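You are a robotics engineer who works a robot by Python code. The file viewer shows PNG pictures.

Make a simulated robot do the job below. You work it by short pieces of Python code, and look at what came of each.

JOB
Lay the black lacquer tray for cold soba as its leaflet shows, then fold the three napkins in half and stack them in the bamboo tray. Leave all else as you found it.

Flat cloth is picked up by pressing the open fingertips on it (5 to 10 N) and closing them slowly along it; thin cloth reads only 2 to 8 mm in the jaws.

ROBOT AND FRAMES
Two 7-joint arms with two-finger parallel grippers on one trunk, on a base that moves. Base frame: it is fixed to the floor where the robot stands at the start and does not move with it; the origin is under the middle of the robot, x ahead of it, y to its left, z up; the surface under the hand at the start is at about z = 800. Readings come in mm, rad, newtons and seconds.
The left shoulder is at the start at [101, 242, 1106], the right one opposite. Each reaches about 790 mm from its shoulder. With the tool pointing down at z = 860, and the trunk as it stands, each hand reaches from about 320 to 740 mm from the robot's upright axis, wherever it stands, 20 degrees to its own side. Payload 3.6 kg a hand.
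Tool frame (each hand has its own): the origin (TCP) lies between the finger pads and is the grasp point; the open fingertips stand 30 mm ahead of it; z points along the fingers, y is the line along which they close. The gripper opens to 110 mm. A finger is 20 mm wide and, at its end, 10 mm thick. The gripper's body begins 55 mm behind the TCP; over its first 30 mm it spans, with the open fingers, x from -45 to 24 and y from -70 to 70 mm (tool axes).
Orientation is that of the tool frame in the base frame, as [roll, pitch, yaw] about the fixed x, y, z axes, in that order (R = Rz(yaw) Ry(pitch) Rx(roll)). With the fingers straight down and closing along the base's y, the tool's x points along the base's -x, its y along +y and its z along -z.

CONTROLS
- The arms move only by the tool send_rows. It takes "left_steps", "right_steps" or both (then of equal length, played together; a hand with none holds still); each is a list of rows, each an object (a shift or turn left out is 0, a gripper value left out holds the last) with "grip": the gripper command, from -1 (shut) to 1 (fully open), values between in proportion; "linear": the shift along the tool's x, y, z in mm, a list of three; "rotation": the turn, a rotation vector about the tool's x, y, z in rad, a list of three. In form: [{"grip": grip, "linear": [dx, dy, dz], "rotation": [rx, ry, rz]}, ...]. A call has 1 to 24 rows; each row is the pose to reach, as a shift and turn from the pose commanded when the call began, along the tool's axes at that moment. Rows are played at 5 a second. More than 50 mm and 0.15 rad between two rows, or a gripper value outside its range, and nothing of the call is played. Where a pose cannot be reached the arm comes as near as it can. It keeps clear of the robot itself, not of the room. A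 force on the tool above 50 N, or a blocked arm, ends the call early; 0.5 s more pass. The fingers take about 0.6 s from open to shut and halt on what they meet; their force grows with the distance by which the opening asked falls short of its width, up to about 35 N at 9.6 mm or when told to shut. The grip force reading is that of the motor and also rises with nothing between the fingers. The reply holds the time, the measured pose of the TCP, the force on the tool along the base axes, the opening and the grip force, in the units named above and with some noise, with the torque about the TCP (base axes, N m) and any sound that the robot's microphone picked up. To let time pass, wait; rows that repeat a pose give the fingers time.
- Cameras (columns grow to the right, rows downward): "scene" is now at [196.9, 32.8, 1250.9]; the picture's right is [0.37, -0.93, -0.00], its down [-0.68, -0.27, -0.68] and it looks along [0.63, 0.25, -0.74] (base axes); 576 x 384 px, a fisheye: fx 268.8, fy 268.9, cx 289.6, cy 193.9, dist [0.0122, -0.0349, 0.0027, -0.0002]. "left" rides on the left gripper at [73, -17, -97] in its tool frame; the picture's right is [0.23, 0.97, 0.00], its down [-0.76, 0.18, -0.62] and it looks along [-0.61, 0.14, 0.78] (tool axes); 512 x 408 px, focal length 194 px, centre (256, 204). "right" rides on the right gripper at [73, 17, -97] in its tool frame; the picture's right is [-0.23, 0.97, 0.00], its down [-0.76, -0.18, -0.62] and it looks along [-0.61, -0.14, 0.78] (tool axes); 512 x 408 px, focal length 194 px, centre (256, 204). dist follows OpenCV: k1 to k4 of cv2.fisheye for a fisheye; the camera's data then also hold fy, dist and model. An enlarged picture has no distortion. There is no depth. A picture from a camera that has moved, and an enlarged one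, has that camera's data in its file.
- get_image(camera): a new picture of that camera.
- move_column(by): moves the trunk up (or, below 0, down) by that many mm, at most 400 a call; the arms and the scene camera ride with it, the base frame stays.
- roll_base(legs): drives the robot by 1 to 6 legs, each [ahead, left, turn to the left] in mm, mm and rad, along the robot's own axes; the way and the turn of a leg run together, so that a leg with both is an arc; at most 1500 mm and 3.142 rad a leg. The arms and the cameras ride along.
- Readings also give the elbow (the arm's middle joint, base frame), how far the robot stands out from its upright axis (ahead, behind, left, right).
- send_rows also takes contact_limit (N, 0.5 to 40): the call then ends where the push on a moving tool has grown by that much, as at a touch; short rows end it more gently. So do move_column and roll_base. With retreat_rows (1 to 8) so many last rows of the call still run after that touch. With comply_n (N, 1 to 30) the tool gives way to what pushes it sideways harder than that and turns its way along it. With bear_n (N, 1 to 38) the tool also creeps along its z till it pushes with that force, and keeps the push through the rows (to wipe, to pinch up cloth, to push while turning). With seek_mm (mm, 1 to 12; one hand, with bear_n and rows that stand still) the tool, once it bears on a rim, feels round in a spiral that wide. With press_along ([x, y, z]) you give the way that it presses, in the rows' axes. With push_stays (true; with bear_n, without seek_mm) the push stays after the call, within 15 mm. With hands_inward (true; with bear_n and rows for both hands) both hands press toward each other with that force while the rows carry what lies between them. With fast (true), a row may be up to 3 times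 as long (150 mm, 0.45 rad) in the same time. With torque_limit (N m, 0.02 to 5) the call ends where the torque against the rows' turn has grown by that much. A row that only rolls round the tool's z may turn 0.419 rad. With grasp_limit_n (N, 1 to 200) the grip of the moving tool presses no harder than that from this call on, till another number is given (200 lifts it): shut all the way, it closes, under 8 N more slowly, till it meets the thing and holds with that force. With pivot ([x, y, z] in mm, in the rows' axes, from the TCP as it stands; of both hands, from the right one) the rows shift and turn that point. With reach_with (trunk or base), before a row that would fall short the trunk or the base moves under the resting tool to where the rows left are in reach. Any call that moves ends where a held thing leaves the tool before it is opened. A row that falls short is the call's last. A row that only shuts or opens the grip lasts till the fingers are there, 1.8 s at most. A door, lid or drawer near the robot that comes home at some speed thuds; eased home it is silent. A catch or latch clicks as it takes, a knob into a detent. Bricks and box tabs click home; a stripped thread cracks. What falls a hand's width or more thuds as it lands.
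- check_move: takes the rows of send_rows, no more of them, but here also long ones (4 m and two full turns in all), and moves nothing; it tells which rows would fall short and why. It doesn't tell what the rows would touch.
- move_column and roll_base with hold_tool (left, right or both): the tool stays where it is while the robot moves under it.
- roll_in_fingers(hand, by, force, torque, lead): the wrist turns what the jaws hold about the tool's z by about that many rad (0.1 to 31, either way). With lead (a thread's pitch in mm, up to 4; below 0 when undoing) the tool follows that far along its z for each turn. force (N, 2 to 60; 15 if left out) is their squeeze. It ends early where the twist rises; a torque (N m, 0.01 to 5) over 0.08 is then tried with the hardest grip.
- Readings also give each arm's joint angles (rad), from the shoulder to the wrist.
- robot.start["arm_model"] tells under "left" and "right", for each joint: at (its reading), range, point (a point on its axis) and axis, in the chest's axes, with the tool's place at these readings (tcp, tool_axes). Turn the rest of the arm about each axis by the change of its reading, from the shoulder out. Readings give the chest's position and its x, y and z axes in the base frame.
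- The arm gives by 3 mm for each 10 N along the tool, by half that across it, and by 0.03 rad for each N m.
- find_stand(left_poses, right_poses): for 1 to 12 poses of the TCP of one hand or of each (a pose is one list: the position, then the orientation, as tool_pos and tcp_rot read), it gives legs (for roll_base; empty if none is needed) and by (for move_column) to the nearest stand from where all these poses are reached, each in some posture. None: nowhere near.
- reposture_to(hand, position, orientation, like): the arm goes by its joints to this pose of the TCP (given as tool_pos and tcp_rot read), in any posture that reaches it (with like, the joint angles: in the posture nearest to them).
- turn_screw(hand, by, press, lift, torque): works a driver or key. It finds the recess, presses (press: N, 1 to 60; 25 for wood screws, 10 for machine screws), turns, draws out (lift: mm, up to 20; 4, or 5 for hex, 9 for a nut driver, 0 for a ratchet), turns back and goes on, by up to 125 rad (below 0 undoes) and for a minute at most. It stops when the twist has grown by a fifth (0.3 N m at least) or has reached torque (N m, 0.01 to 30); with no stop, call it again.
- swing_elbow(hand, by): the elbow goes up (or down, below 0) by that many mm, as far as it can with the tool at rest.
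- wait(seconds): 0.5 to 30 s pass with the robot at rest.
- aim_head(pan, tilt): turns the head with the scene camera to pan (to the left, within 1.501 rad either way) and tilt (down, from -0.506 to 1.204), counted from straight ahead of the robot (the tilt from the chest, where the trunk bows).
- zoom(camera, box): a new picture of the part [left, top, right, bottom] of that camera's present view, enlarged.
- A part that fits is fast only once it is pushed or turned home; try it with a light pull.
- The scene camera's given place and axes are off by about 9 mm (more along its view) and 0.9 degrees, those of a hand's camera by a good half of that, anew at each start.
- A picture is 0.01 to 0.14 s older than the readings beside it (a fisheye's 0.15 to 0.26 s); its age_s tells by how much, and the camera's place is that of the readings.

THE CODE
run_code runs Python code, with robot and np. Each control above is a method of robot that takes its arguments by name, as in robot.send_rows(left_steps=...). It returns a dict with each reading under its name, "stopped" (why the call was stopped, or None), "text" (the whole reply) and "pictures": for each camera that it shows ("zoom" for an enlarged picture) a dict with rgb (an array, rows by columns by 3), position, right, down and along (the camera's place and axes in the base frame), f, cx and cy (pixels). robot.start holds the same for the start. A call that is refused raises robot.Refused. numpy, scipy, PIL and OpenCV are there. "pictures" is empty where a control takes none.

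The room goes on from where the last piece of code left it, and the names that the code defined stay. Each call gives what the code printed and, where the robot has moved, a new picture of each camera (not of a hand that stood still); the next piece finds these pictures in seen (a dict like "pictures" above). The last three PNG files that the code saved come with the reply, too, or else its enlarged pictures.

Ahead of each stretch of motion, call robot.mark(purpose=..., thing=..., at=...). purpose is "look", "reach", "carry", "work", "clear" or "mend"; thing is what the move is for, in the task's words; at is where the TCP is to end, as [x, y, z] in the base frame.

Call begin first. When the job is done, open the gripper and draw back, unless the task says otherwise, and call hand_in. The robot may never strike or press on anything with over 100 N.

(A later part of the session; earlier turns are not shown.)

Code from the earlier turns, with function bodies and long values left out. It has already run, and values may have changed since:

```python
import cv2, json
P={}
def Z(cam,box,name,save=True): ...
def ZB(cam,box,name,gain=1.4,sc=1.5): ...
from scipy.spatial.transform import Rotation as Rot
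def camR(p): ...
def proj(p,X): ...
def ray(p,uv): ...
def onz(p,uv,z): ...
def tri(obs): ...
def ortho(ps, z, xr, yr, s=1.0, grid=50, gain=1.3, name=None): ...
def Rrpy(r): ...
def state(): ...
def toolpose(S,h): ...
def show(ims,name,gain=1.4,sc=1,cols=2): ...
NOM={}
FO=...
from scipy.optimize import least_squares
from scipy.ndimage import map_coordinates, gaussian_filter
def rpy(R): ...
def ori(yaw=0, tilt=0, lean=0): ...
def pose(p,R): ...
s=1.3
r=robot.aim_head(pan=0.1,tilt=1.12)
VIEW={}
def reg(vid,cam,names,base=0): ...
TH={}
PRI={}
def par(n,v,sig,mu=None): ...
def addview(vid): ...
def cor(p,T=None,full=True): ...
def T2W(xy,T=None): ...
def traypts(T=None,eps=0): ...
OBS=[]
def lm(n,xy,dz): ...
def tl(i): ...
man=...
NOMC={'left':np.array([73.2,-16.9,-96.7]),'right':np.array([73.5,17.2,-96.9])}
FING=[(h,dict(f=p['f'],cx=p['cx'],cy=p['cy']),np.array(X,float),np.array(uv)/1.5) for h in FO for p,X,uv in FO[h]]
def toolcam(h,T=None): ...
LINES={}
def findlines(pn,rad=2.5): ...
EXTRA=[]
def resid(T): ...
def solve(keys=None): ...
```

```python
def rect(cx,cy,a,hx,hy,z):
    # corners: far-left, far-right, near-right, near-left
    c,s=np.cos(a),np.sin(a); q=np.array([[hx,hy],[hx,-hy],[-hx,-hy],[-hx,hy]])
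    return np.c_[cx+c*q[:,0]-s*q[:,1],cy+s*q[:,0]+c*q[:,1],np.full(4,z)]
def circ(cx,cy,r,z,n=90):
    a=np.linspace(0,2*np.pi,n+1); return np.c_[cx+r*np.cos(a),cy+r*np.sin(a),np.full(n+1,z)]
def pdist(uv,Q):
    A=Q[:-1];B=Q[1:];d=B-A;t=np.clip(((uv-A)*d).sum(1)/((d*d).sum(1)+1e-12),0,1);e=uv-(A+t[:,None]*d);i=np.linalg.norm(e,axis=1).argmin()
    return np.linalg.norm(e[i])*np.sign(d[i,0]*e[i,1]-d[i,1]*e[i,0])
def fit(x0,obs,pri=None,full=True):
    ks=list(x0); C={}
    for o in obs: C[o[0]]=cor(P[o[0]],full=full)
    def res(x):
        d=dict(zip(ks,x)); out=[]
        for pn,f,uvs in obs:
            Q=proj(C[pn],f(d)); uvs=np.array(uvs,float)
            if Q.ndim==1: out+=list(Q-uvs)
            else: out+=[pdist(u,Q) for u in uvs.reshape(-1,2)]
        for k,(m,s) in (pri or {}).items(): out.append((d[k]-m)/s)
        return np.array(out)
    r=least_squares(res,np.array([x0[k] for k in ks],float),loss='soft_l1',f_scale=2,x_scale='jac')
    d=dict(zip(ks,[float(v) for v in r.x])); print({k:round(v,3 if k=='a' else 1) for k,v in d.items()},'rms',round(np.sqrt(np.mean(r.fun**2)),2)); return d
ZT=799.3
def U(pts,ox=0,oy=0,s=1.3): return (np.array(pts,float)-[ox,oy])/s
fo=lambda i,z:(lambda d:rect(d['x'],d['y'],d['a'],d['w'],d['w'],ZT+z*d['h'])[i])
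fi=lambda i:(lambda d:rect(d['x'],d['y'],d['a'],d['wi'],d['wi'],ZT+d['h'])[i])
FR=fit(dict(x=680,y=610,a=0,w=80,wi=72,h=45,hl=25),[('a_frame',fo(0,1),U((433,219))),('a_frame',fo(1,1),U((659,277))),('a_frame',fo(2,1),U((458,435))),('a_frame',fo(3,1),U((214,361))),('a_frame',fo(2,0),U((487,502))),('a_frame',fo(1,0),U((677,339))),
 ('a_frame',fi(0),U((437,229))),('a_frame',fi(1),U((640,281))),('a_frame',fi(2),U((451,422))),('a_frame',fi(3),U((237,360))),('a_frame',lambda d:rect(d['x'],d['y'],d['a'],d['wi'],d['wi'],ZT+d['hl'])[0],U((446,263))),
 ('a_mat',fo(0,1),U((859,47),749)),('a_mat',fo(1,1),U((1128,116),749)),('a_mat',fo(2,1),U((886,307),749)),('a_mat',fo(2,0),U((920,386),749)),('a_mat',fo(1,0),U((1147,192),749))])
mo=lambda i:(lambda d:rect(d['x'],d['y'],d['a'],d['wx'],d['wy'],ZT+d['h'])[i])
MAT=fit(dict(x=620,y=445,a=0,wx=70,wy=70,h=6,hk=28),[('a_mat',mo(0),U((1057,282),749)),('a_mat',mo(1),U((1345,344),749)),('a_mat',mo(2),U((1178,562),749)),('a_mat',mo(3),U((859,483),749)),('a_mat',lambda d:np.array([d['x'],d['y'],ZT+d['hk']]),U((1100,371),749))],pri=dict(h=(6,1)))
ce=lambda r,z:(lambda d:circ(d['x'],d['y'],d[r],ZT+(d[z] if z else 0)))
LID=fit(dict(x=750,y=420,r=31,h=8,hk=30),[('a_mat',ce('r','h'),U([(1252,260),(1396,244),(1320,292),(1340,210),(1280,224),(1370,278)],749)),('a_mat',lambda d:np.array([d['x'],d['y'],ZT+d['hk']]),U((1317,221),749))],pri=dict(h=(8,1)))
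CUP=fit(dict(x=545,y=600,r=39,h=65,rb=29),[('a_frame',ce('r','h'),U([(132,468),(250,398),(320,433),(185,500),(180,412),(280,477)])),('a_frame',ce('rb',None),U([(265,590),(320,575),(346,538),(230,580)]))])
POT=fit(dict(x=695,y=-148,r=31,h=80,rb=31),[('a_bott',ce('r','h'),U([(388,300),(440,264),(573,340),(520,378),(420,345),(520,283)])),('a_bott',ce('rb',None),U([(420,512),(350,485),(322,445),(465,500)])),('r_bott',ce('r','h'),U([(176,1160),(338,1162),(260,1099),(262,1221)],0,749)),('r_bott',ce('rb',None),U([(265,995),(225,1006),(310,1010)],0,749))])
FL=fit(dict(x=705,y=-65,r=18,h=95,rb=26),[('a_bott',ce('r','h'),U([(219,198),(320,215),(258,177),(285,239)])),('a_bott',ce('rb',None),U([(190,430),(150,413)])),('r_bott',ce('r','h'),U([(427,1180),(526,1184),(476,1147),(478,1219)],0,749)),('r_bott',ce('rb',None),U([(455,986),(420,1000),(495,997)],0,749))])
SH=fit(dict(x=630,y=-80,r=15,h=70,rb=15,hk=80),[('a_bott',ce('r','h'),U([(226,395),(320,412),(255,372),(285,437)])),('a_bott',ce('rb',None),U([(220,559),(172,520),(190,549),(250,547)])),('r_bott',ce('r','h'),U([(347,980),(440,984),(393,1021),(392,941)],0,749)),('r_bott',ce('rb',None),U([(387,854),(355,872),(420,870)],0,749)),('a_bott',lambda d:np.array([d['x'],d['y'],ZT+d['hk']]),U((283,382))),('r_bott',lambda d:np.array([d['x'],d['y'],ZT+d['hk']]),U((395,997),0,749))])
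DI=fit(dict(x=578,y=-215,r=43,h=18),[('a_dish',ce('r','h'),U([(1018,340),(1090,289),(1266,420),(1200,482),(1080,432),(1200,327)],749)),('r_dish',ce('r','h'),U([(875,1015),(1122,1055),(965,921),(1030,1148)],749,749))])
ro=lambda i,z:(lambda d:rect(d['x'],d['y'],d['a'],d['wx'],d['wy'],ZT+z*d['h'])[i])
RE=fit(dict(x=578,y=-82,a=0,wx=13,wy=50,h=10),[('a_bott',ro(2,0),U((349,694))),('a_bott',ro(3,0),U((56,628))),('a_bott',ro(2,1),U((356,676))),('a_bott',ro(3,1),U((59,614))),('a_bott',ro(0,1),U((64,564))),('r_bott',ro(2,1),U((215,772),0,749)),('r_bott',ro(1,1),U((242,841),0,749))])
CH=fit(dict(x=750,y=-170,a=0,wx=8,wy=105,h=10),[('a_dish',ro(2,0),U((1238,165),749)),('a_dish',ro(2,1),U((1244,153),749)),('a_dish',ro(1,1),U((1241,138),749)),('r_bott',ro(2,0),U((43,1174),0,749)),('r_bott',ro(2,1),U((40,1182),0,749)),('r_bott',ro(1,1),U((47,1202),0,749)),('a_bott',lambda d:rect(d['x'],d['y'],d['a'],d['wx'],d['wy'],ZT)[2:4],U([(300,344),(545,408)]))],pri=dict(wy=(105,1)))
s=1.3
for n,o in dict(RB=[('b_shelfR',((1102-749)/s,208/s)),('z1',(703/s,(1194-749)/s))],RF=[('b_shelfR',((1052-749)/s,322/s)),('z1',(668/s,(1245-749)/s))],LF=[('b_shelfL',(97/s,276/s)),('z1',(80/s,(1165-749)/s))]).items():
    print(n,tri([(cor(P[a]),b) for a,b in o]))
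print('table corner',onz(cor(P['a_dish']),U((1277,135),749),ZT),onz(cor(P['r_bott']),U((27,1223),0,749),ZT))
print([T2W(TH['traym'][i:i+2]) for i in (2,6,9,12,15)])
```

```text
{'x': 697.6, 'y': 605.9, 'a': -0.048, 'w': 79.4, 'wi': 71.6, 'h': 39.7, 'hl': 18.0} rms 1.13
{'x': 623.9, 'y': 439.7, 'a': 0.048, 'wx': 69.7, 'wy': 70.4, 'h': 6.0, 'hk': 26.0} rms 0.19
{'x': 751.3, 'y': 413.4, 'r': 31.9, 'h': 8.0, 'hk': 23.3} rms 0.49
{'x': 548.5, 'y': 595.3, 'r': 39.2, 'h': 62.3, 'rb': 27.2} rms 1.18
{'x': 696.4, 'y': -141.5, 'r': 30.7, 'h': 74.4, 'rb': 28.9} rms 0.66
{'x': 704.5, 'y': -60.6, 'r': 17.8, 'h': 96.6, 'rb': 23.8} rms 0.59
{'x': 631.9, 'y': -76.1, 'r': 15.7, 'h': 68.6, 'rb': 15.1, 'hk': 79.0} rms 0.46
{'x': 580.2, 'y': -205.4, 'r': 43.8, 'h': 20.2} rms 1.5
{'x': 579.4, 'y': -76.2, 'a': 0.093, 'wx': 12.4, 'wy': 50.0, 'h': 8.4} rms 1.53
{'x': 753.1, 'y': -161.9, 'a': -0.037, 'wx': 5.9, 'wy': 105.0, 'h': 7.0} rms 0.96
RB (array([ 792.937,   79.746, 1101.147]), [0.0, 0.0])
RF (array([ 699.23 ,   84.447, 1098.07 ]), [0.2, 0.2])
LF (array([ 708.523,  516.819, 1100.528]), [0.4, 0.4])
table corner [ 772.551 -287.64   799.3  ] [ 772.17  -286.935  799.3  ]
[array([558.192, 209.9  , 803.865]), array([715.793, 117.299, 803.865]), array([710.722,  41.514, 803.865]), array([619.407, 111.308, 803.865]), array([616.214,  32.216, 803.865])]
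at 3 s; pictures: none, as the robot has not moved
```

```python
from scipy.spatial.transform import Slerp
ST={'S':r}
GR={'left':1.0,'right':1.0}
def cur(h): return toolpose(ST['S'],h)
def g(w): return float(np.clip(w/55-1,-1,1))
def brief(r):
    ST['S']=r
    print('t',r.get('t'),'stopped:',r['stopped'],'| base',r['robot x, y, heading'],'chest',r['chest position'])
    for h in ('left','right'):
        p,R=toolpose(r,h); print(' ',h,p,'z',R[:,2],'y',R[:,1],'F',r[h+'_force'],'T',r[h+'_torque'],'w',r[h+'_gripper_width'],'gf',r[h+'_grip_force'])
    ex=[l for l in r['text'].split('\n') if not any(l.startswith(k) for k in ('t:','left_','right_','trunk travel','robot x','stands out','chest ','head pan'))]
    if ex: print('  ',ex)
def dense(p0,R0_,g0,wps,blend=40):
    # wps: (pos,R,grip or None); corners are rounded
    Ps=[np.array(p0,float)]+[np.array(w[0],float) for w in wps]; Rs=Rot.from_matrix([R0_]+[w[1] for w in wps]); gs=[g0]
    for w in wps: gs.append(gs[-1] if len(w)<3 or w[2] is None else w[2])
    n=len(wps); u=np.linspace(0,n,n*100+1); Ps=np.array(Ps); L=np.linalg.norm(np.diff(Ps,axis=0),axis=1)+1e-6
    X=np.stack([np.interp(u,np.arange(n+1),Ps[:,k]) for k in range(3)],1)
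    for i in range(1,n):
        b=min(blend,L[i-1]*.5,L[i]*.5); a0=b/L[i-1]; a1=b/L[i]
        A=Ps[i]+(Ps[i-1]-Ps[i])*a0; B=Ps[i]+(Ps[i+1]-Ps[i])*a1; m=(u>i-a0)&(u<i+a1)
        t=np.where(u[m]<i,.5*(u[m]-(i-a0))/a0,.5+.5*(u[m]-i)/a1)[:,None]; X[m]=(1-t)**2*A+2*t*(1-t)*Ps[i]+t*t*B
    return X,Slerp(np.arange(n+1),Rs)(u),np.interp(u,np.arange(n+1),gs)
def sample(D,v=42,w=0.125,n=None,nmin=2):
    X,Rr,G=D; ds=np.maximum(np.linalg.norm(np.diff(X,axis=0),axis=1)/v,(Rr[:-1].inv()*Rr[1:]).magnitude()/w)+1e-7
    s=np.r_[0,np.cumsum(ds)]; N=n or max(nmin,int(np.ceil(s[-1]+1.7)))
    k=np.arange(N)+.5; wt=np.minimum(1,np.minimum(k/1.3,(N-k)/2.0)); t=np.cumsum(wt)/wt.sum()*s[-1]
    i=np.clip(np.searchsorted(s,t-1e-9),0,len(s)-1); return [(X[j],Rr[j].as_matrix(),float(G[j])) for j in i]
def rows(h,poses,org=None):
    p0,R=org or cur(h)
    return [dict(grip=float(gq),linear=[float(x) for x in R.T@(p-p0)],rotation=[float(x) for x in Rot.from_matrix(R.T@Q).as_rotvec()]) for p,Q,gq in poses]
def plan(h,wps,v=42,w=0.125,n=None,blend=40,nmin=2):
    p,R=cur(h); return sample(dense(p,R,GR[h],wps,blend),v,w,n,nmin)
def play(L=None,Rr=None,quiet=False,**kw):
    D={h:q for h,q in (('left',L),('right',Rr)) if q}; N=max(len(q) for q in D.values())
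    D={h:q+[q[-1]]*(N-len(q)) for h,q in D.items()}; nch=int(np.ceil(N/24)); cuts=np.linspace(0,N,nch+1).round().astype(int)
    for a,b in zip(cuts[:-1],cuts[1:]):
        r=robot.send_rows(**{h+'_steps':rows(h,q[a:b]) for h,q in D.items()},**kw); ST['S']=r
        for h,q in D.items(): GR[h]=q[b-1][2]
        if r['stopped']: break
    if not quiet: brief(r)
    return r
def go(h,wps,v=42,w=0.125,n=None,blend=40,nmin=2,**kw):
    q=plan(h,wps,v,w,n,blend,nmin); return play(**{'L' if h=='left' else 'Rr':q},**kw)
def chk(h,wps):
    p,R=cur(h); q=[(np.array(w_[0],float),w_[1],GR[h]) for w_ in wps]
    print(robot.check_move(**{h+'_steps':rows(h,q)})['text'])
def tip(t,R): return np.array(t,float)-30*R[:,2]
robot.mark(purpose="reach",thing="red frame of the soba tray",at=[328,643,1055])
r=robot.roll_base(legs=[[60,90,0]]); brief(r); print(r['stands out'])
```

```text
t 4.7 stopped: None | base [55.9, 93.6, 0.002] chest [141.2, 90.6, 1109.7]
  left [ 328.   642.9 1055.4] z [ 0.    -0.008 -1.   ] y [-0.006  1.    -0.008] F [0.0, -0.2, 0.0] T [0.02, 0.01, 0.0] w 110.0 gf 0.1
  right [ 581.    16.4 1073.8] z [-0.005 -0.009 -1.   ] y [-0.004  1.    -0.009] F [0.1, 0.0, 0.0] T [0.0, 0.03, 0.0] w 110.0 gf 0.0
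[580.0, 320.0, 620.0, 390.0]
at 5 s; pictures: scene, right, left
```

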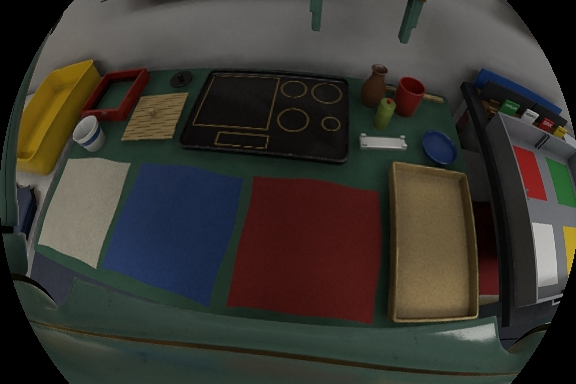

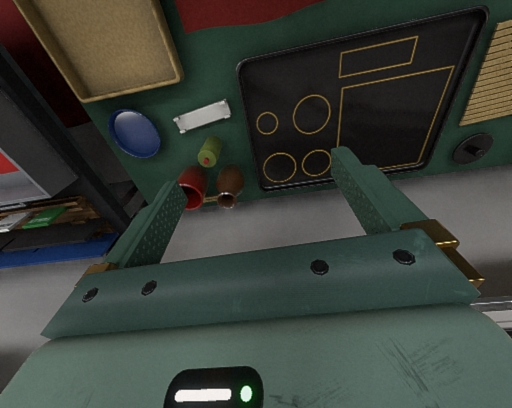

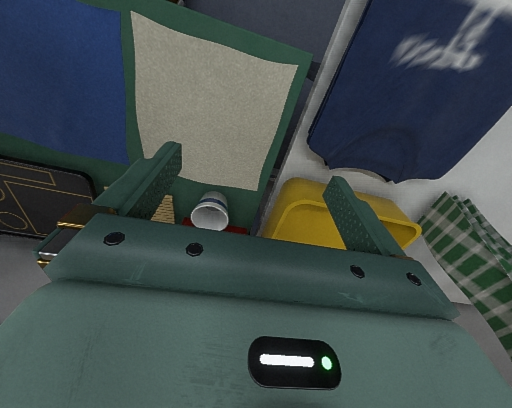

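```python
BASE=1; par('base1',[0,0,0],[4,4,.006])
def zw(cam,X,name,vid=None,pad=6,save=False):
    full=robot.get_image(camera=cam)['pictures'][cam]; full['cam']=cam; uv=proj(cor(full,full=False),np.array(X,float).reshape(-1,3)); H,W=full['rgb'].shape[:2]
    lo=uv.min(0)-pad;hi=uv.max(0)+pad;c=(lo+hi)/2; asp=1 if cam=='scene' else W/H
    hw=max((hi-lo)[0]/2,(hi-lo)[1]/2*asp,40); hw=min(hw,W/2,H/2*asp); hh=hw/asp
    c=np.clip(c,[hw,hh],[W-hw,H-hh]); p=Z(cam,[int(round(v)) for v in (c[0]-hw,c[1]-hh,c[0]+hw,c[1]+hh)],name,save); p['cam']=cam
    if vid:
        if vid not in VIEW: VIEW[vid]=dict(cam=cam,base=BASE); addview(vid)
        p['vid']=vid
    return p
def box3(c,h): return [np.array(c)+np.array(h)*[a,b,c_] for a in (-1,1) for b in (-1,1) for c_ in (-1,1)]
zw('scene',box3([650,240,804],[115,90,0]),'d_trayL','D');zw('scene',box3([665,80,804],[85,70,0]),'d_trayR','D')
zw('right',box3([650,240,804],[115,90,0]),'r1_trayL','R1');zw('right',box3([665,80,804],[85,70,0]),'r1_trayR','R1')
def regtray(names,rad=(6,2.5),allp=False):
    for rd in rad:
        n=[findlines(pn,rd) for pn in names]; vs={P[pn]['vid'] for pn in names}
        e=solve(None if allp else ['v_'+v for v in vs]+['base%d'%BASE])
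    print('lines',n,'rms',e,{v:TH['v_'+v] for v in vs},TH['base%d'%BASE])
regtray(['d_trayL','d_trayR','r1_trayL','r1_trayR']); print(solve())
for k in ['cam_left','cam_right','cam_scene','v_D','v_R1','base1','tray','zt']: print(k,TH[k])
a=zw('scene',box3([800,80,1090],[40,40,40]),'d_shelf','D'); b=zw('right',box3([750,80,1090],[50,60,40]),'r1_shelf','R1'); c=zw('left',box3([548,595,830],[45,45,35]),'l1_cup','L1'); d=zw('right',box3([751,413,810],[45,45,25]),'r1_lid','R1')
show([a,b,c,d],'v1',sc=1.3)
Rf=ori(np.degrees(FR['a']),22)
chk('left',[([640,533,920],Rf),(tip([694,530.5,824],Rf),Rf),(tip([671,165,829],Rf),Rf),(tip([751,413,813],ori(0,25)),ori(0,25)),(tip([711,41,890],ori(0,25)),ori(0,25))])
```

```text
lines [93, 99, 112, 91] rms 0.26 {'D': array([ 0.556, -0.007, -1.643, -0.002,  0.   ,  0.   ]), 'R1': array([-1.884,  0.264,  2.046,  0.002, -0.001, -0.001])} [1.797 0.95  0.001]
0.26
cam_left [-2.934  3.613  0.257  0.002 -0.002 -0.006]
cam_right [ 1.314 -0.253  3.076  0.003 -0.006  0.005]
cam_scene [13.53  -1.186 -1.887  0.003 -0.002 -0.008]
v_D [ 0.391 -0.009 -1.134 -0.002 -0.     0.   ]
v_R1 [-1.118  0.309  1.676  0.001 -0.001 -0.001]
base1 [1.886 1.105 0.001]
tray [674.561 241.488  -0.04 ]
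zt [798.956]
left hand would fall short: row 5 (row 5: the arm would meet the other arm; short by 78.0 mm and 0.0 rad; the last pose is in reach with the trunk moved by 50.0 mm; with reach_with the robot looks for a place from which the rows are in reach)
at 5 s; pictures: scene, v1.png
```

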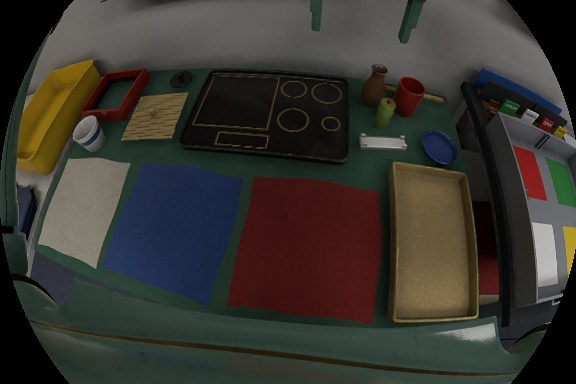

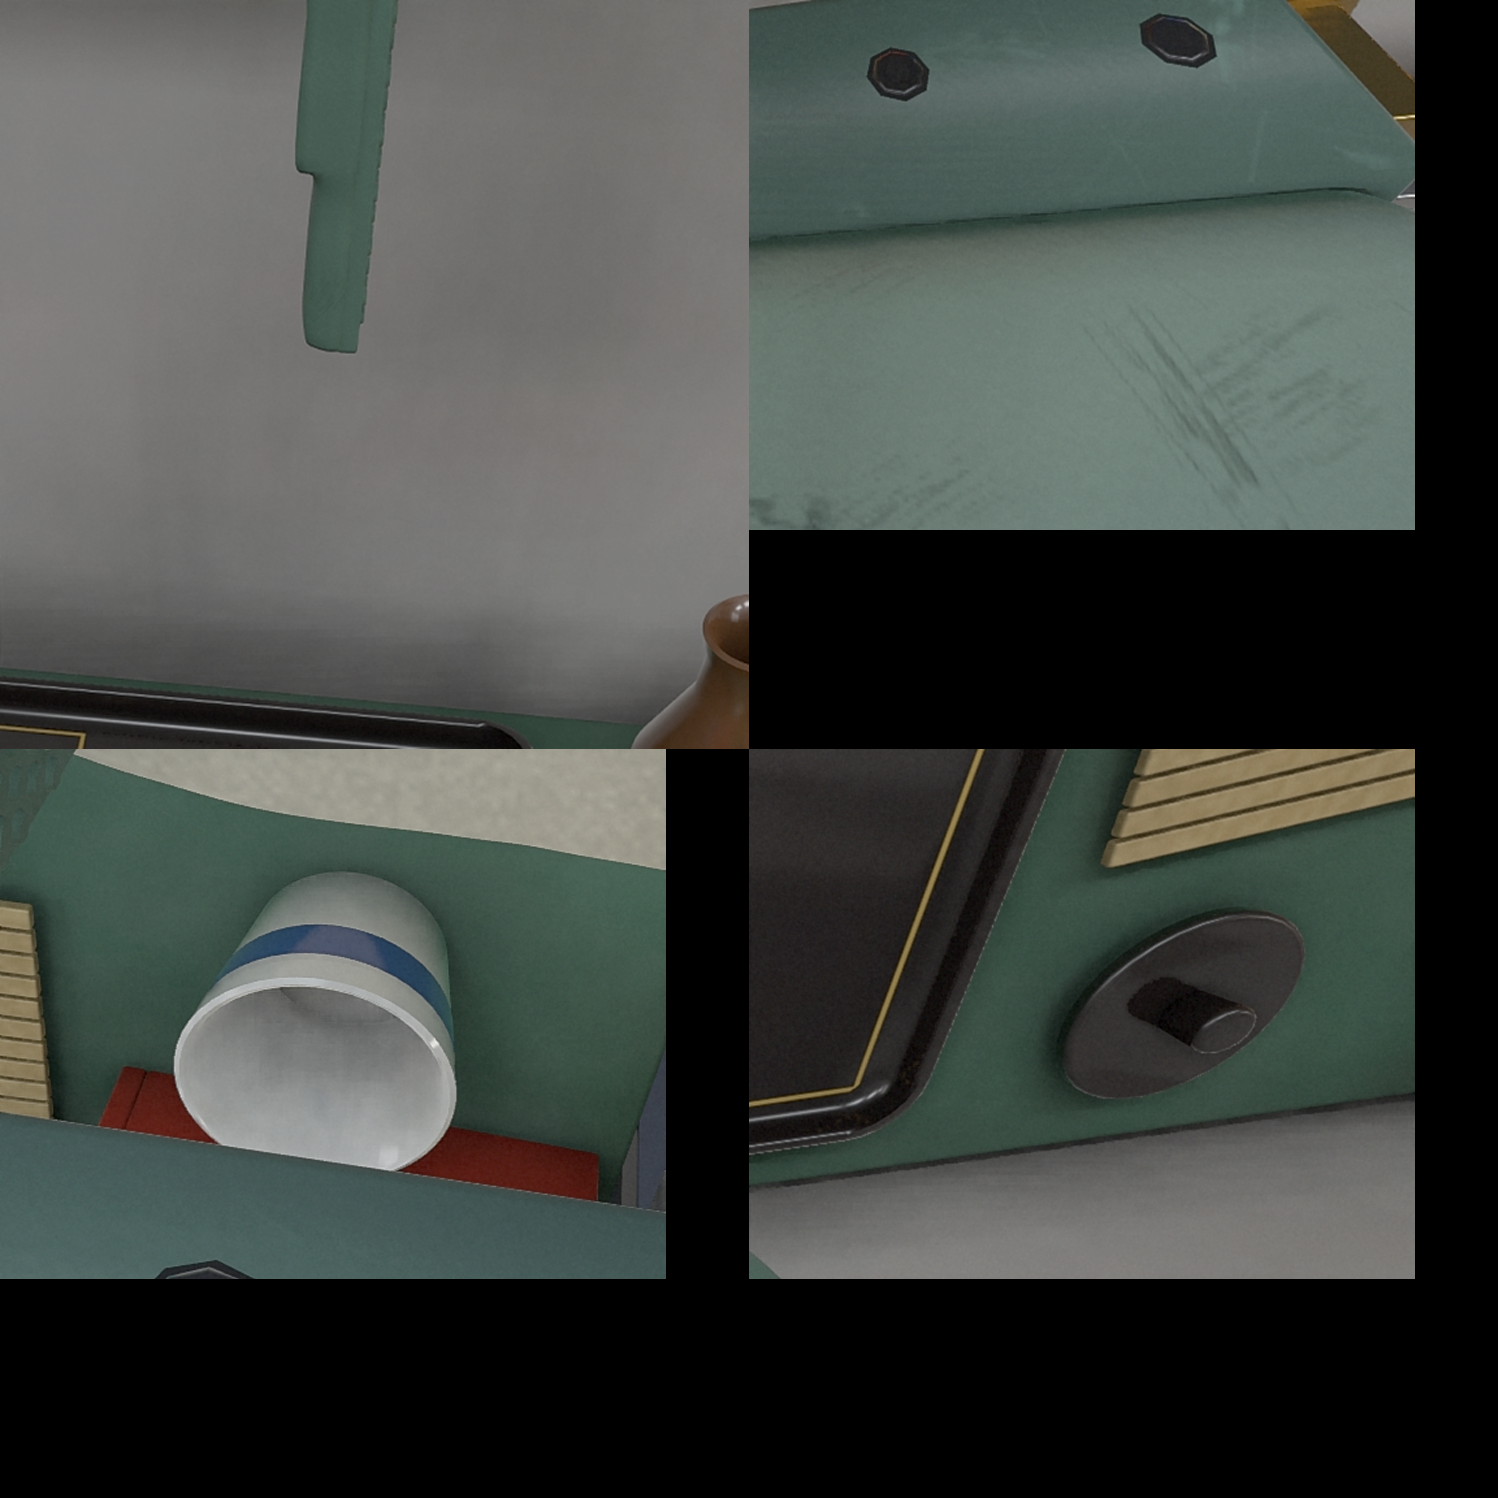

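```python
robot.mark(purpose="reach",thing="red frame of the soba tray",at=[681,530,852])
Rr_=ori(0,22)
qL=plan('left',[([560,560,985],Rf,g(60)),(tip([676,530,872],Rf),Rf,g(40))],blend=80)
qR=plan('right',[(tip([660,-64,945],Rr_),Rr_,g(58))],n=len(qL))
r=play(qL,qR)
```

```text
t 8.1 stopped: None | base [55.8, 93.4, 0.002] chest [141.6, 90.7, 1109.6]
  left [664.4 530.4 899.7] z [ 0.376 -0.017 -0.926] y [0.047 0.999 0.001] F [-0.7, 0.0, -0.3] T [0.03, -0.08, 0.02] w 41.0 gf 0.1
  right [649.1 -64.5 973. ] z [ 0.376  0.001 -0.926] y [0.001 1.    0.001] F [-0.2, 0.4, -0.2] T [-0.05, -0.04, -0.02] w 59.3 gf 0.0
   ["left joints allow a turn about the tool's z of: [4.189, -1.571]", "right joints allow a turn about the tool's z of: [1.396, -4.712]"]
at 8 s; pictures: scene, right, left
```

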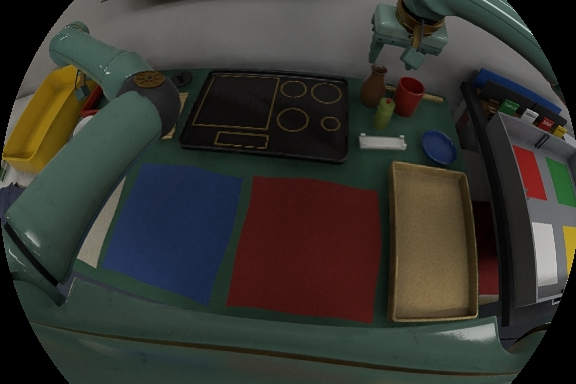

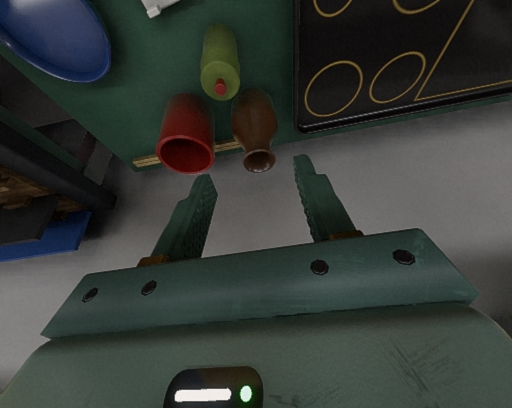

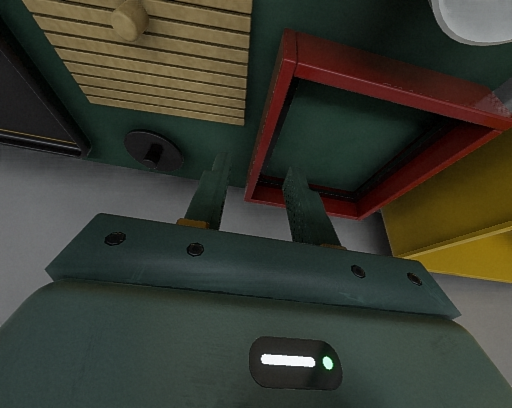

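```python
def over(pn,curves,gain=1.7,sc=2,full=False,col=(0,255,255)):
    p=cor(P[pn],full=full); im=cv2.resize(np.clip(255*(p['rgb']/255.)**(1/gain),0,255).astype(np.uint8),None,fx=sc,fy=sc,interpolation=cv2.INTER_CUBIC)
    for Q in curves:
        Q=np.array(Q,float).reshape(-1,3)
        if len(Q)==1: cv2.circle(im,tuple(int(v) for v in np.round(proj(p,Q[0])*sc-.5)),3,col,1); continue
        D=np.vstack([np.linspace(a,b,max(2,int(np.linalg.norm(a-b)/1.5)),endpoint=False) for a,b in zip(Q[:-1],Q[1:])])
        for u in proj(p,D)*sc:
            if 0<=u[0]<im.shape[1]-1 and 0<=u[1]<im.shape[0]-1: im[int(u[1]):int(u[1])+2,int(u[0]):int(u[0])+1]=col
    return im
def sv(ims,name,cols=2): show(ims,name,gain=1,cols=cols)
def loop(Q): return np.vstack([Q,Q[:1]])
def frame_curves(d,z0=ZT): return [loop(rect(d['x'],d['y'],d['a'],w,w,z0+z)) for w,z in ((d['w'],0),(d['w'],d['h']),(d['wi'],d['h']),(d['wi'],d['hl']))]
def finger_curves(h):
    p,R=cur(h); w=ST['S'][h+'_gripper_width']/2
    return [p+np.array([[10,s*w,-20],[10,s*w,30],[-10,s*w,30],[-10,s*w,-20]])@R.T for s in (1,-1)]
_=Z('left',[225,15,512,243],'l2_fr',False); P['l2_fr']['cam']='left'
_=Z('left',[10,0,270,207],'l2_mat',False); P['l2_mat']['cam']='left'
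sv([over('l2_fr',frame_curves(FR)+finger_curves('left'))],'v1')
sv([over('l2_mat',[loop(rect(MAT['x'],MAT['y'],MAT['a'],MAT['wx'],MAT['wy'],ZT+6)),circ(MAT['x'],MAT['y'],7,ZT+26),circ(LID['x'],LID['y'],LID['r'],ZT+8),circ(LID['x'],LID['y'],7,ZT+23.3)]+finger_curves('left'))],'v2')
```

```text
at 8 s; pictures: v1.png, v2.png
```

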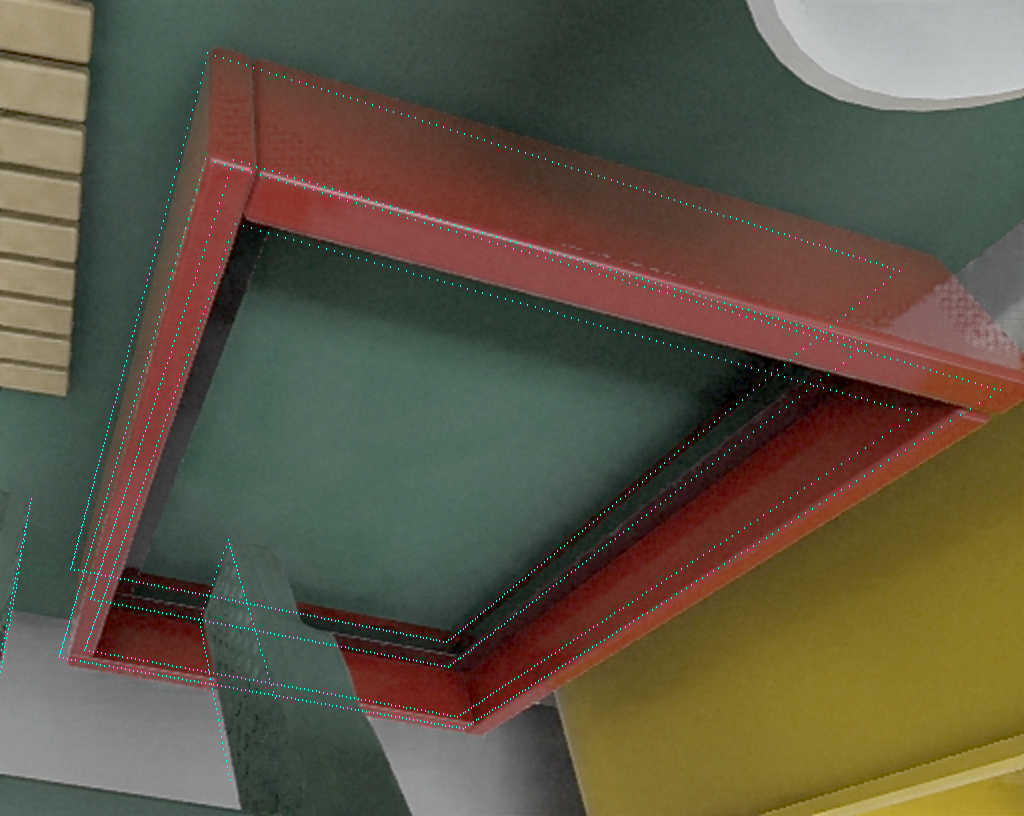

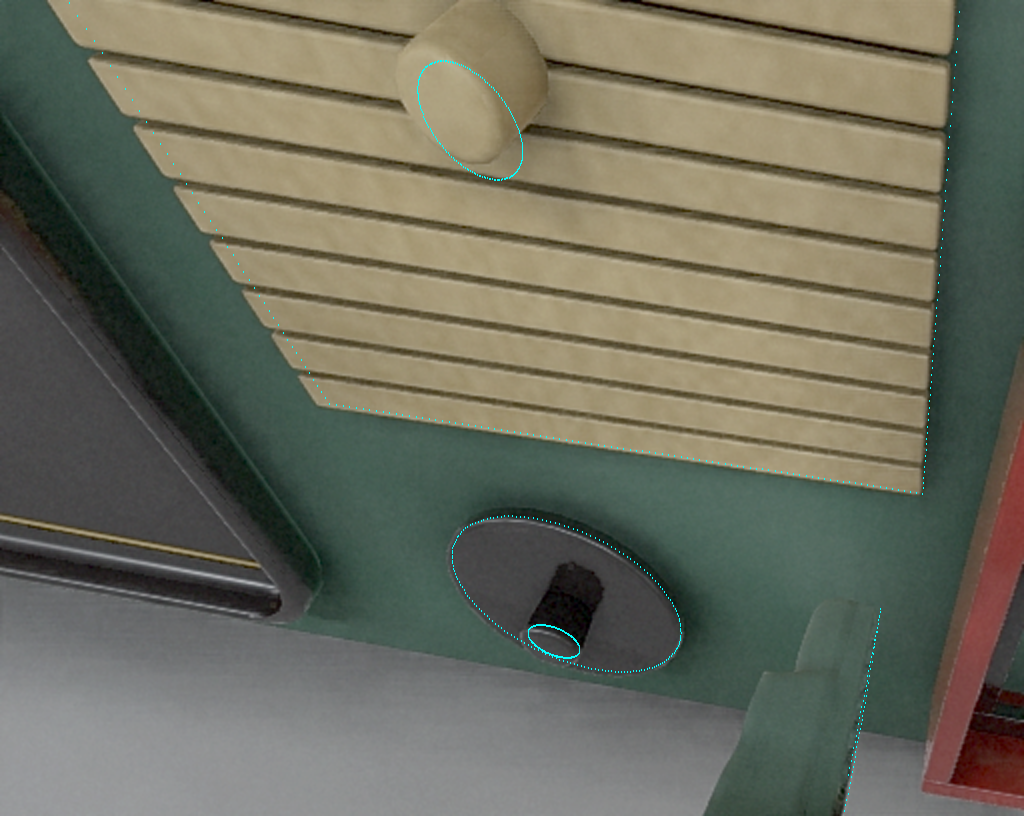

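```python
fo=lambda i,z:(lambda d:rect(d['x'],d['y'],d['a'],d['w'],d['w'],d['z']+z*d['h'])[i])
fi=lambda i,k='h':(lambda d:rect(d['x'],d['y'],d['a'],d['wi'],d['wi'],d['z']+d[k])[i])
V=lambda pts,ox=0,oy=0:U(pts,ox,oy,2)
pn='l2_fr'
F2=fit(dict(FR,z=ZT),[(pn,fo(2,1),V((208,158))),(pn,fo(2,0),V((212,47))),(pn,fi(2),V((243,218))),(pn,fo(1,1),V((67,661))),(pn,fi(1),V((94,654))),(pn,fo(0,1),V((482,735))),(pn,fi(0),V((471,716))),(pn,fi(3),V((966,408))),(pn,fo(3,0),V((935,256))),(pn,fi(0,'hl'),V((466,668)))],pri=dict(w=(80,.3),z=(ZT,2)),full=False)
sv([over('l2_fr',frame_curves(F2,F2['z']))],'v1')
```

```text
{'x': 695.3, 'y': 608.6, 'a': -0.029, 'w': 80.1, 'wi': 72.6, 'h': 40.6, 'hl': 17.6, 'z': 801.0} rms 1.2
at 8 s; pictures: v1.png
```

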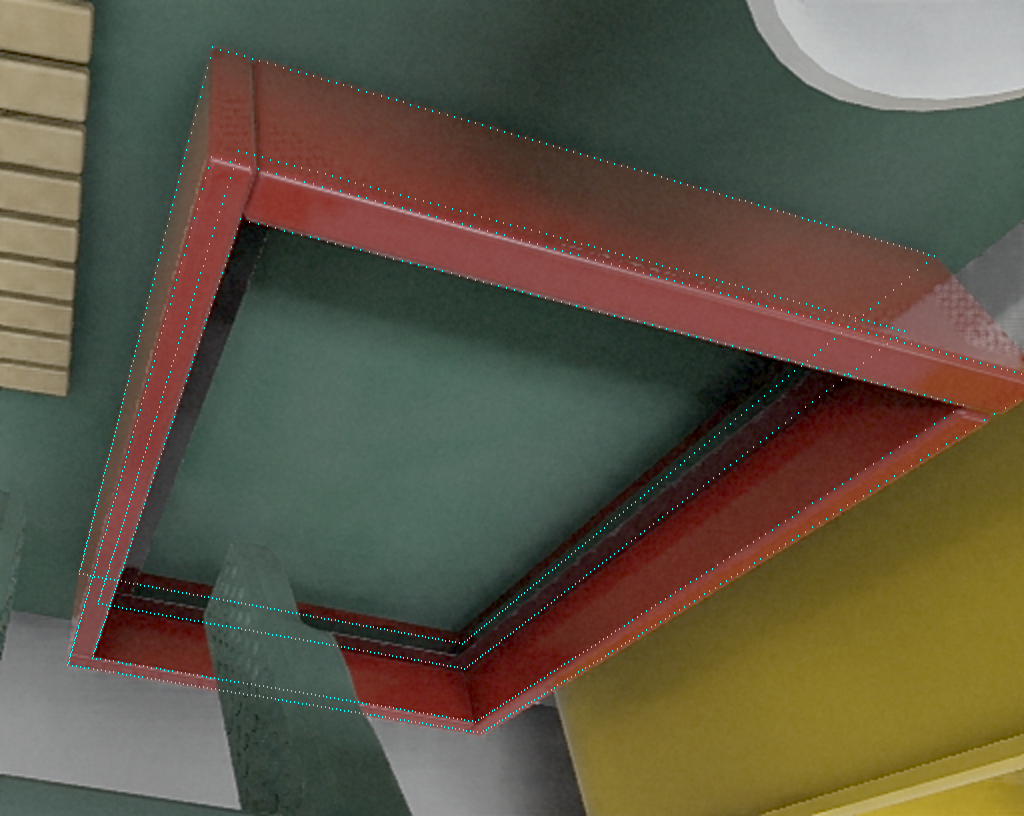

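```python
Rf=ori(np.degrees(F2['a']),22)
pg=tip([696,532.3,826.5],Rf)
robot.mark(purpose="reach",thing="red frame of the soba tray",at=pg.round().tolist())
r=go('left',[(pg+[-4,0,22],Rf,g(32)),(pg,Rf,g(30))],v=22,blend=15)
def grip(h,gv,n=1,**kw):
    r=robot.send_rows(**{h+'_steps':[dict(grip=float(gv))]*n},**kw); GR[h]=gv; brief(r); return r
if not r['stopped']: r=grip('left',-1,grasp_limit_n=30)
```

```text
t 9.4 stopped: None | base [55.8, 93.4, 0.002] chest [141.6, 90.7, 1109.6]
  left [684.8 533.2 854.4] z [ 0.374 -0.011 -0.928] y [0.031 1.    0.001] F [-0.5, 0.3, -0.2] T [-0.03, -0.05, 0.0] w 30.8 gf 0.0
  right [648.7 -64.3 973.5] z [ 0.376  0.001 -0.926] y [0.001 1.    0.001] F [-0.2, 0.1, 0.2] T [-0.01, -0.01, 0.0] w 59.3 gf 0.0
   ["left joints allow a turn about the tool's z of: [5.236, -1.571]"]
t 10.6 stopped: None | base [55.8, 93.4, 0.002] chest [141.4, 90.5, 1109.7]
  left [684.6 532.8 855.3] z [ 0.372 -0.011 -0.928] y [0.031 1.    0.001] F [-1.8, 0.0, 1.4] T [-0.04, -0.16, 0.0] w 7.4 gf 28.8
  right [648.6 -64.5 973.5] z [ 0.377  0.001 -0.926] y [0.001 1.    0.001] F [0.0, 0.1, 0.3] T [-0.01, 0.01, 0.0] w 59.3 gf 0.2
   ["left joints allow a turn about the tool's z of: [5.236, -1.571]"]
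at 11 s; pictures: scene, left
```

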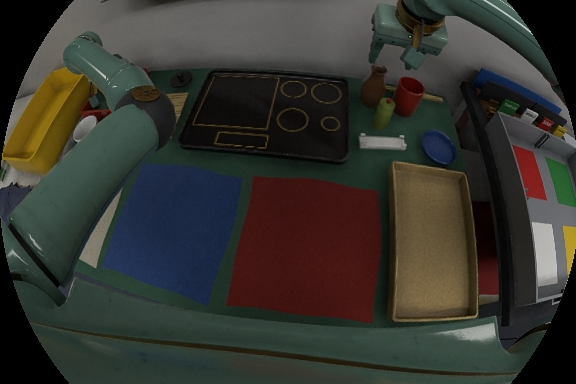

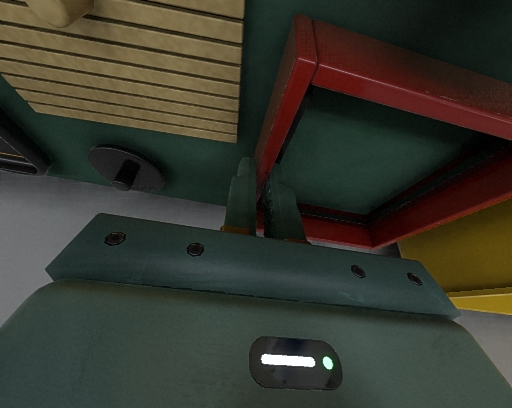

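```python
p,R=cur('left'); Rp=Rot.from_euler('z',-0.012).as_matrix()@Rf
robot.mark(purpose="carry",thing="red frame of the soba tray",at=[661,164,860])
r=go('left',[(p+[0,0,58],Rf),([664,190,912],Rp),([661.3,164,878],Rp)],v=36,blend=35)
```

```text
t 13.8 stopped: None | base [55.8, 93.4, 0.002] chest [141.5, 90.6, 1109.6]
  left [661.3 163.4 878.2] z [ 0.374 -0.018 -0.927] y [ 0.04   0.999 -0.003] F [-0.5, 0.2, -1.5] T [-0.09, -0.04, 0.01] w 7.4 gf 28.7
  right [648.5 -64.4 973.4] z [ 0.377  0.001 -0.926] y [0.001 1.    0.001] F [-0.2, -0.4, -0.1] T [0.06, -0.03, 0.02] w 59.3 gf 0.1
   ["left joints allow a turn about the tool's z of: [6.109, -0.524]"]
at 14 s; pictures: scene, left
```

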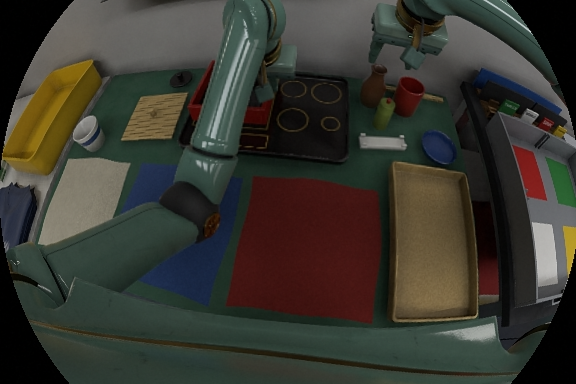

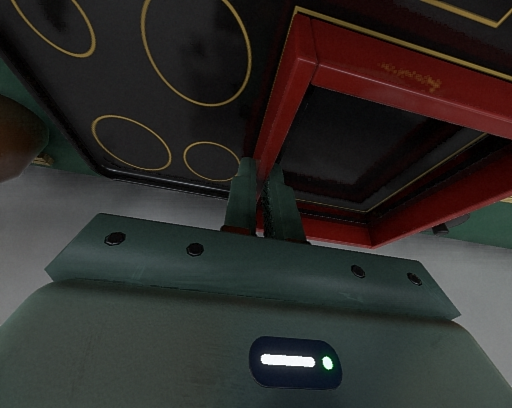

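```python
def zb(cam,box,name,vid=None):
    p=Z(cam,box,name,False); p['cam']=cam
    if vid:
        if vid not in VIEW: VIEW[vid]=dict(cam=cam,base=BASE); addview(vid)
        p['vid']=vid
    return p
def regv(names,rad=(4,2)):
    vs={P[pn]['vid'] for pn in names}
    for rd in rad:
        n=[findlines(pn,rd) for pn in names]; e=solve(['v_'+v for v in vs])
    print('lines',n,'rms',e,{v:TH['v_'+v] for v in vs})
def tray_curves():
    m=TH['traym']; out=[T2W(loop(rect(0,0,0,m[0],m[1],0))[:,:2]),T2W(loop(rect(m[2],m[3],0,m[4],m[5],0))[:,:2])]
    return out+[T2W(circ(*m[6+3*i:9+3*i],0)[:,:2]) for i in range(4)]
def told_off(vid,X):
    # true minus told for a point near X in that view
    pn=[k for k in P if P[k].get('vid')==vid][0]; a=cor(P[pn],full=False); b=cor(P[pn])
    return b['position']+camR(b).T@(camR(a)@(np.array(X)-a['position']))-X
zb('left',[225,0,512,228],'l3_fr','L3'); zb('left',[0,0,270,215],'l3_c','L3')
regv(['l3_fr','l3_c']); print(told_off('L3',cur('left')[0]))
sv([over('l3_fr',tray_curves(),full=True)],'v1');sv([over('l3_c',tray_curves(),full=True)],'v2')
```

```text
lines [6, 20] rms 0.29 {'L3': array([-4.515, -3.022, -5.82 , -0.004,  0.005,  0.001])}
[-3.084 -1.697 -6.414]
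at 14 s; pictures: v1.png, v2.png
```

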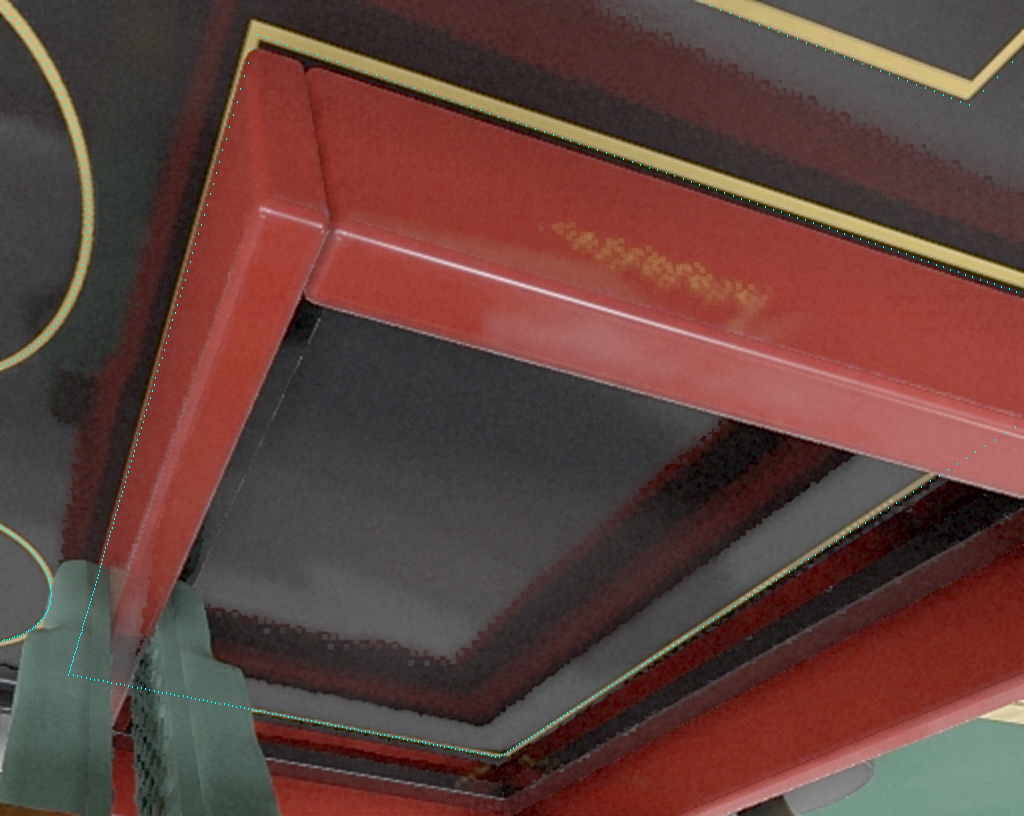

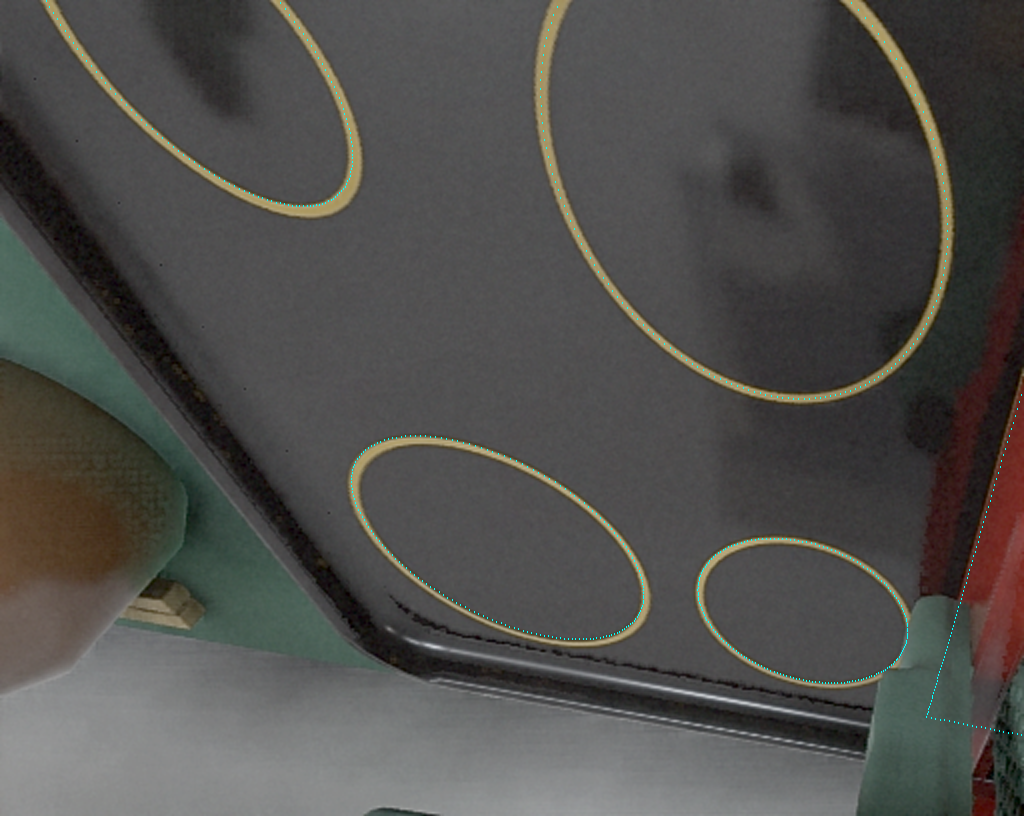

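```python
def findlines(pn,rad=2.5):
    p=cor(P[pn]); X=traypts(); X2=traypts(eps=1e-3); uv=proj(p,X); tg=proj(p,X2)-uv; tg/=np.linalg.norm(tg,axis=1)[:,None]+1e-12; n=np.c_[-tg[:,1],tg[:,0]]
    t3=X2-X; t3/=np.linalg.norm(t3,axis=1)[:,None]; K=np.abs(((proj(p,X+np.c_[-t3[:,1],t3[:,0],0*t3[:,0]])-uv)*n).sum(1))
    im=p['rgb'].astype(float); gg=gaussian_filter(np.minimum(im[...,0],im[...,1])-im[...,2],0.7); G=gaussian_filter(im[...,1],0.7)/(gaussian_filter(im[...,0],0.7)+1); h,w=gg.shape; out=[]
    for i in range(len(X)):
        k=K[i]; R_=max(3.5,(rad+1.5)*k)
        if not(R_<uv[i,0]<w-R_ and R_<uv[i,1]<h-R_): continue
        s=np.arange(-R_,R_,.25); q=uv[i]+s[:,None]*n[i]-.5; v=map_coordinates(gg,[q[:,1],q[:,0]],order=1); j=v.argmax(); Gs=map_coordinates(G,[q[:,1],q[:,0]],order=1)
        if v[j]<14 or max(v[0],v[-1])>0.35*v[j] or not .7<Gs[j]<.97 or Gs.min()<.6: continue
        wv=np.clip(v-v[j]*.5,0,None)
        if (wv>0).sum()*.25>2.6*k+2.5: continue
        out.append((i,*(uv[i]+n[i]*(wv@s/wv.sum())),*n[i],max(0.3,0.25*k)))
    LINES[pn]=np.array(out); return len(out)
regv(['l3_fr','l3_c'],rad=(3,3,2)); print(told_off('L3',cur('left')[0]))
sv([over('l3_fr',tray_curves(),full=True,sc=1.5),over('l3_c',tray_curves(),full=True,sc=1.5)],'v1')
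```

```text
lines [17, 65] rms 0.3 {'L3': array([-2.824, -2.981, -4.443, -0.001,  0.017, -0.006])}
[-2.102 -2.133 -6.227]
at 14 s; pictures: v1.png
```

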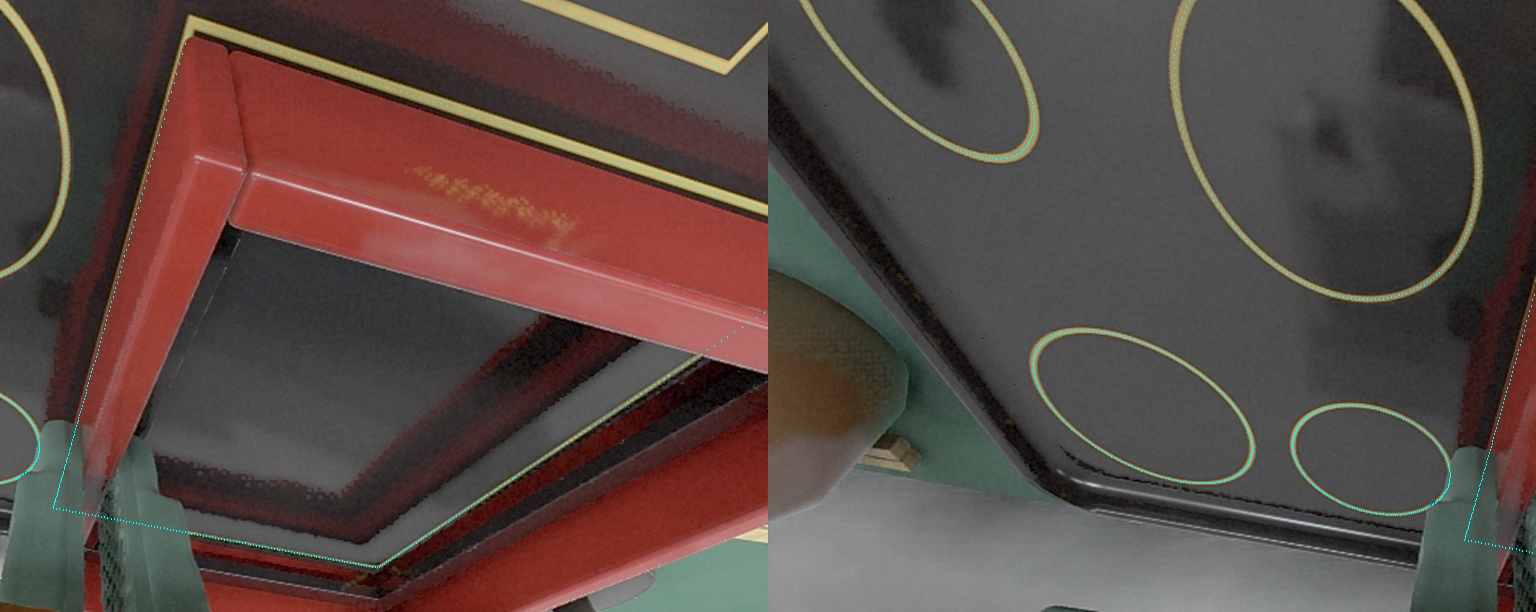

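```python
zb('left',[250,130,450,289],'l3_far','L3')
sv([over('l3_far',[],full=True,gain=2)],'v1')
```

```text
at 14 s; pictures: v1.png
```

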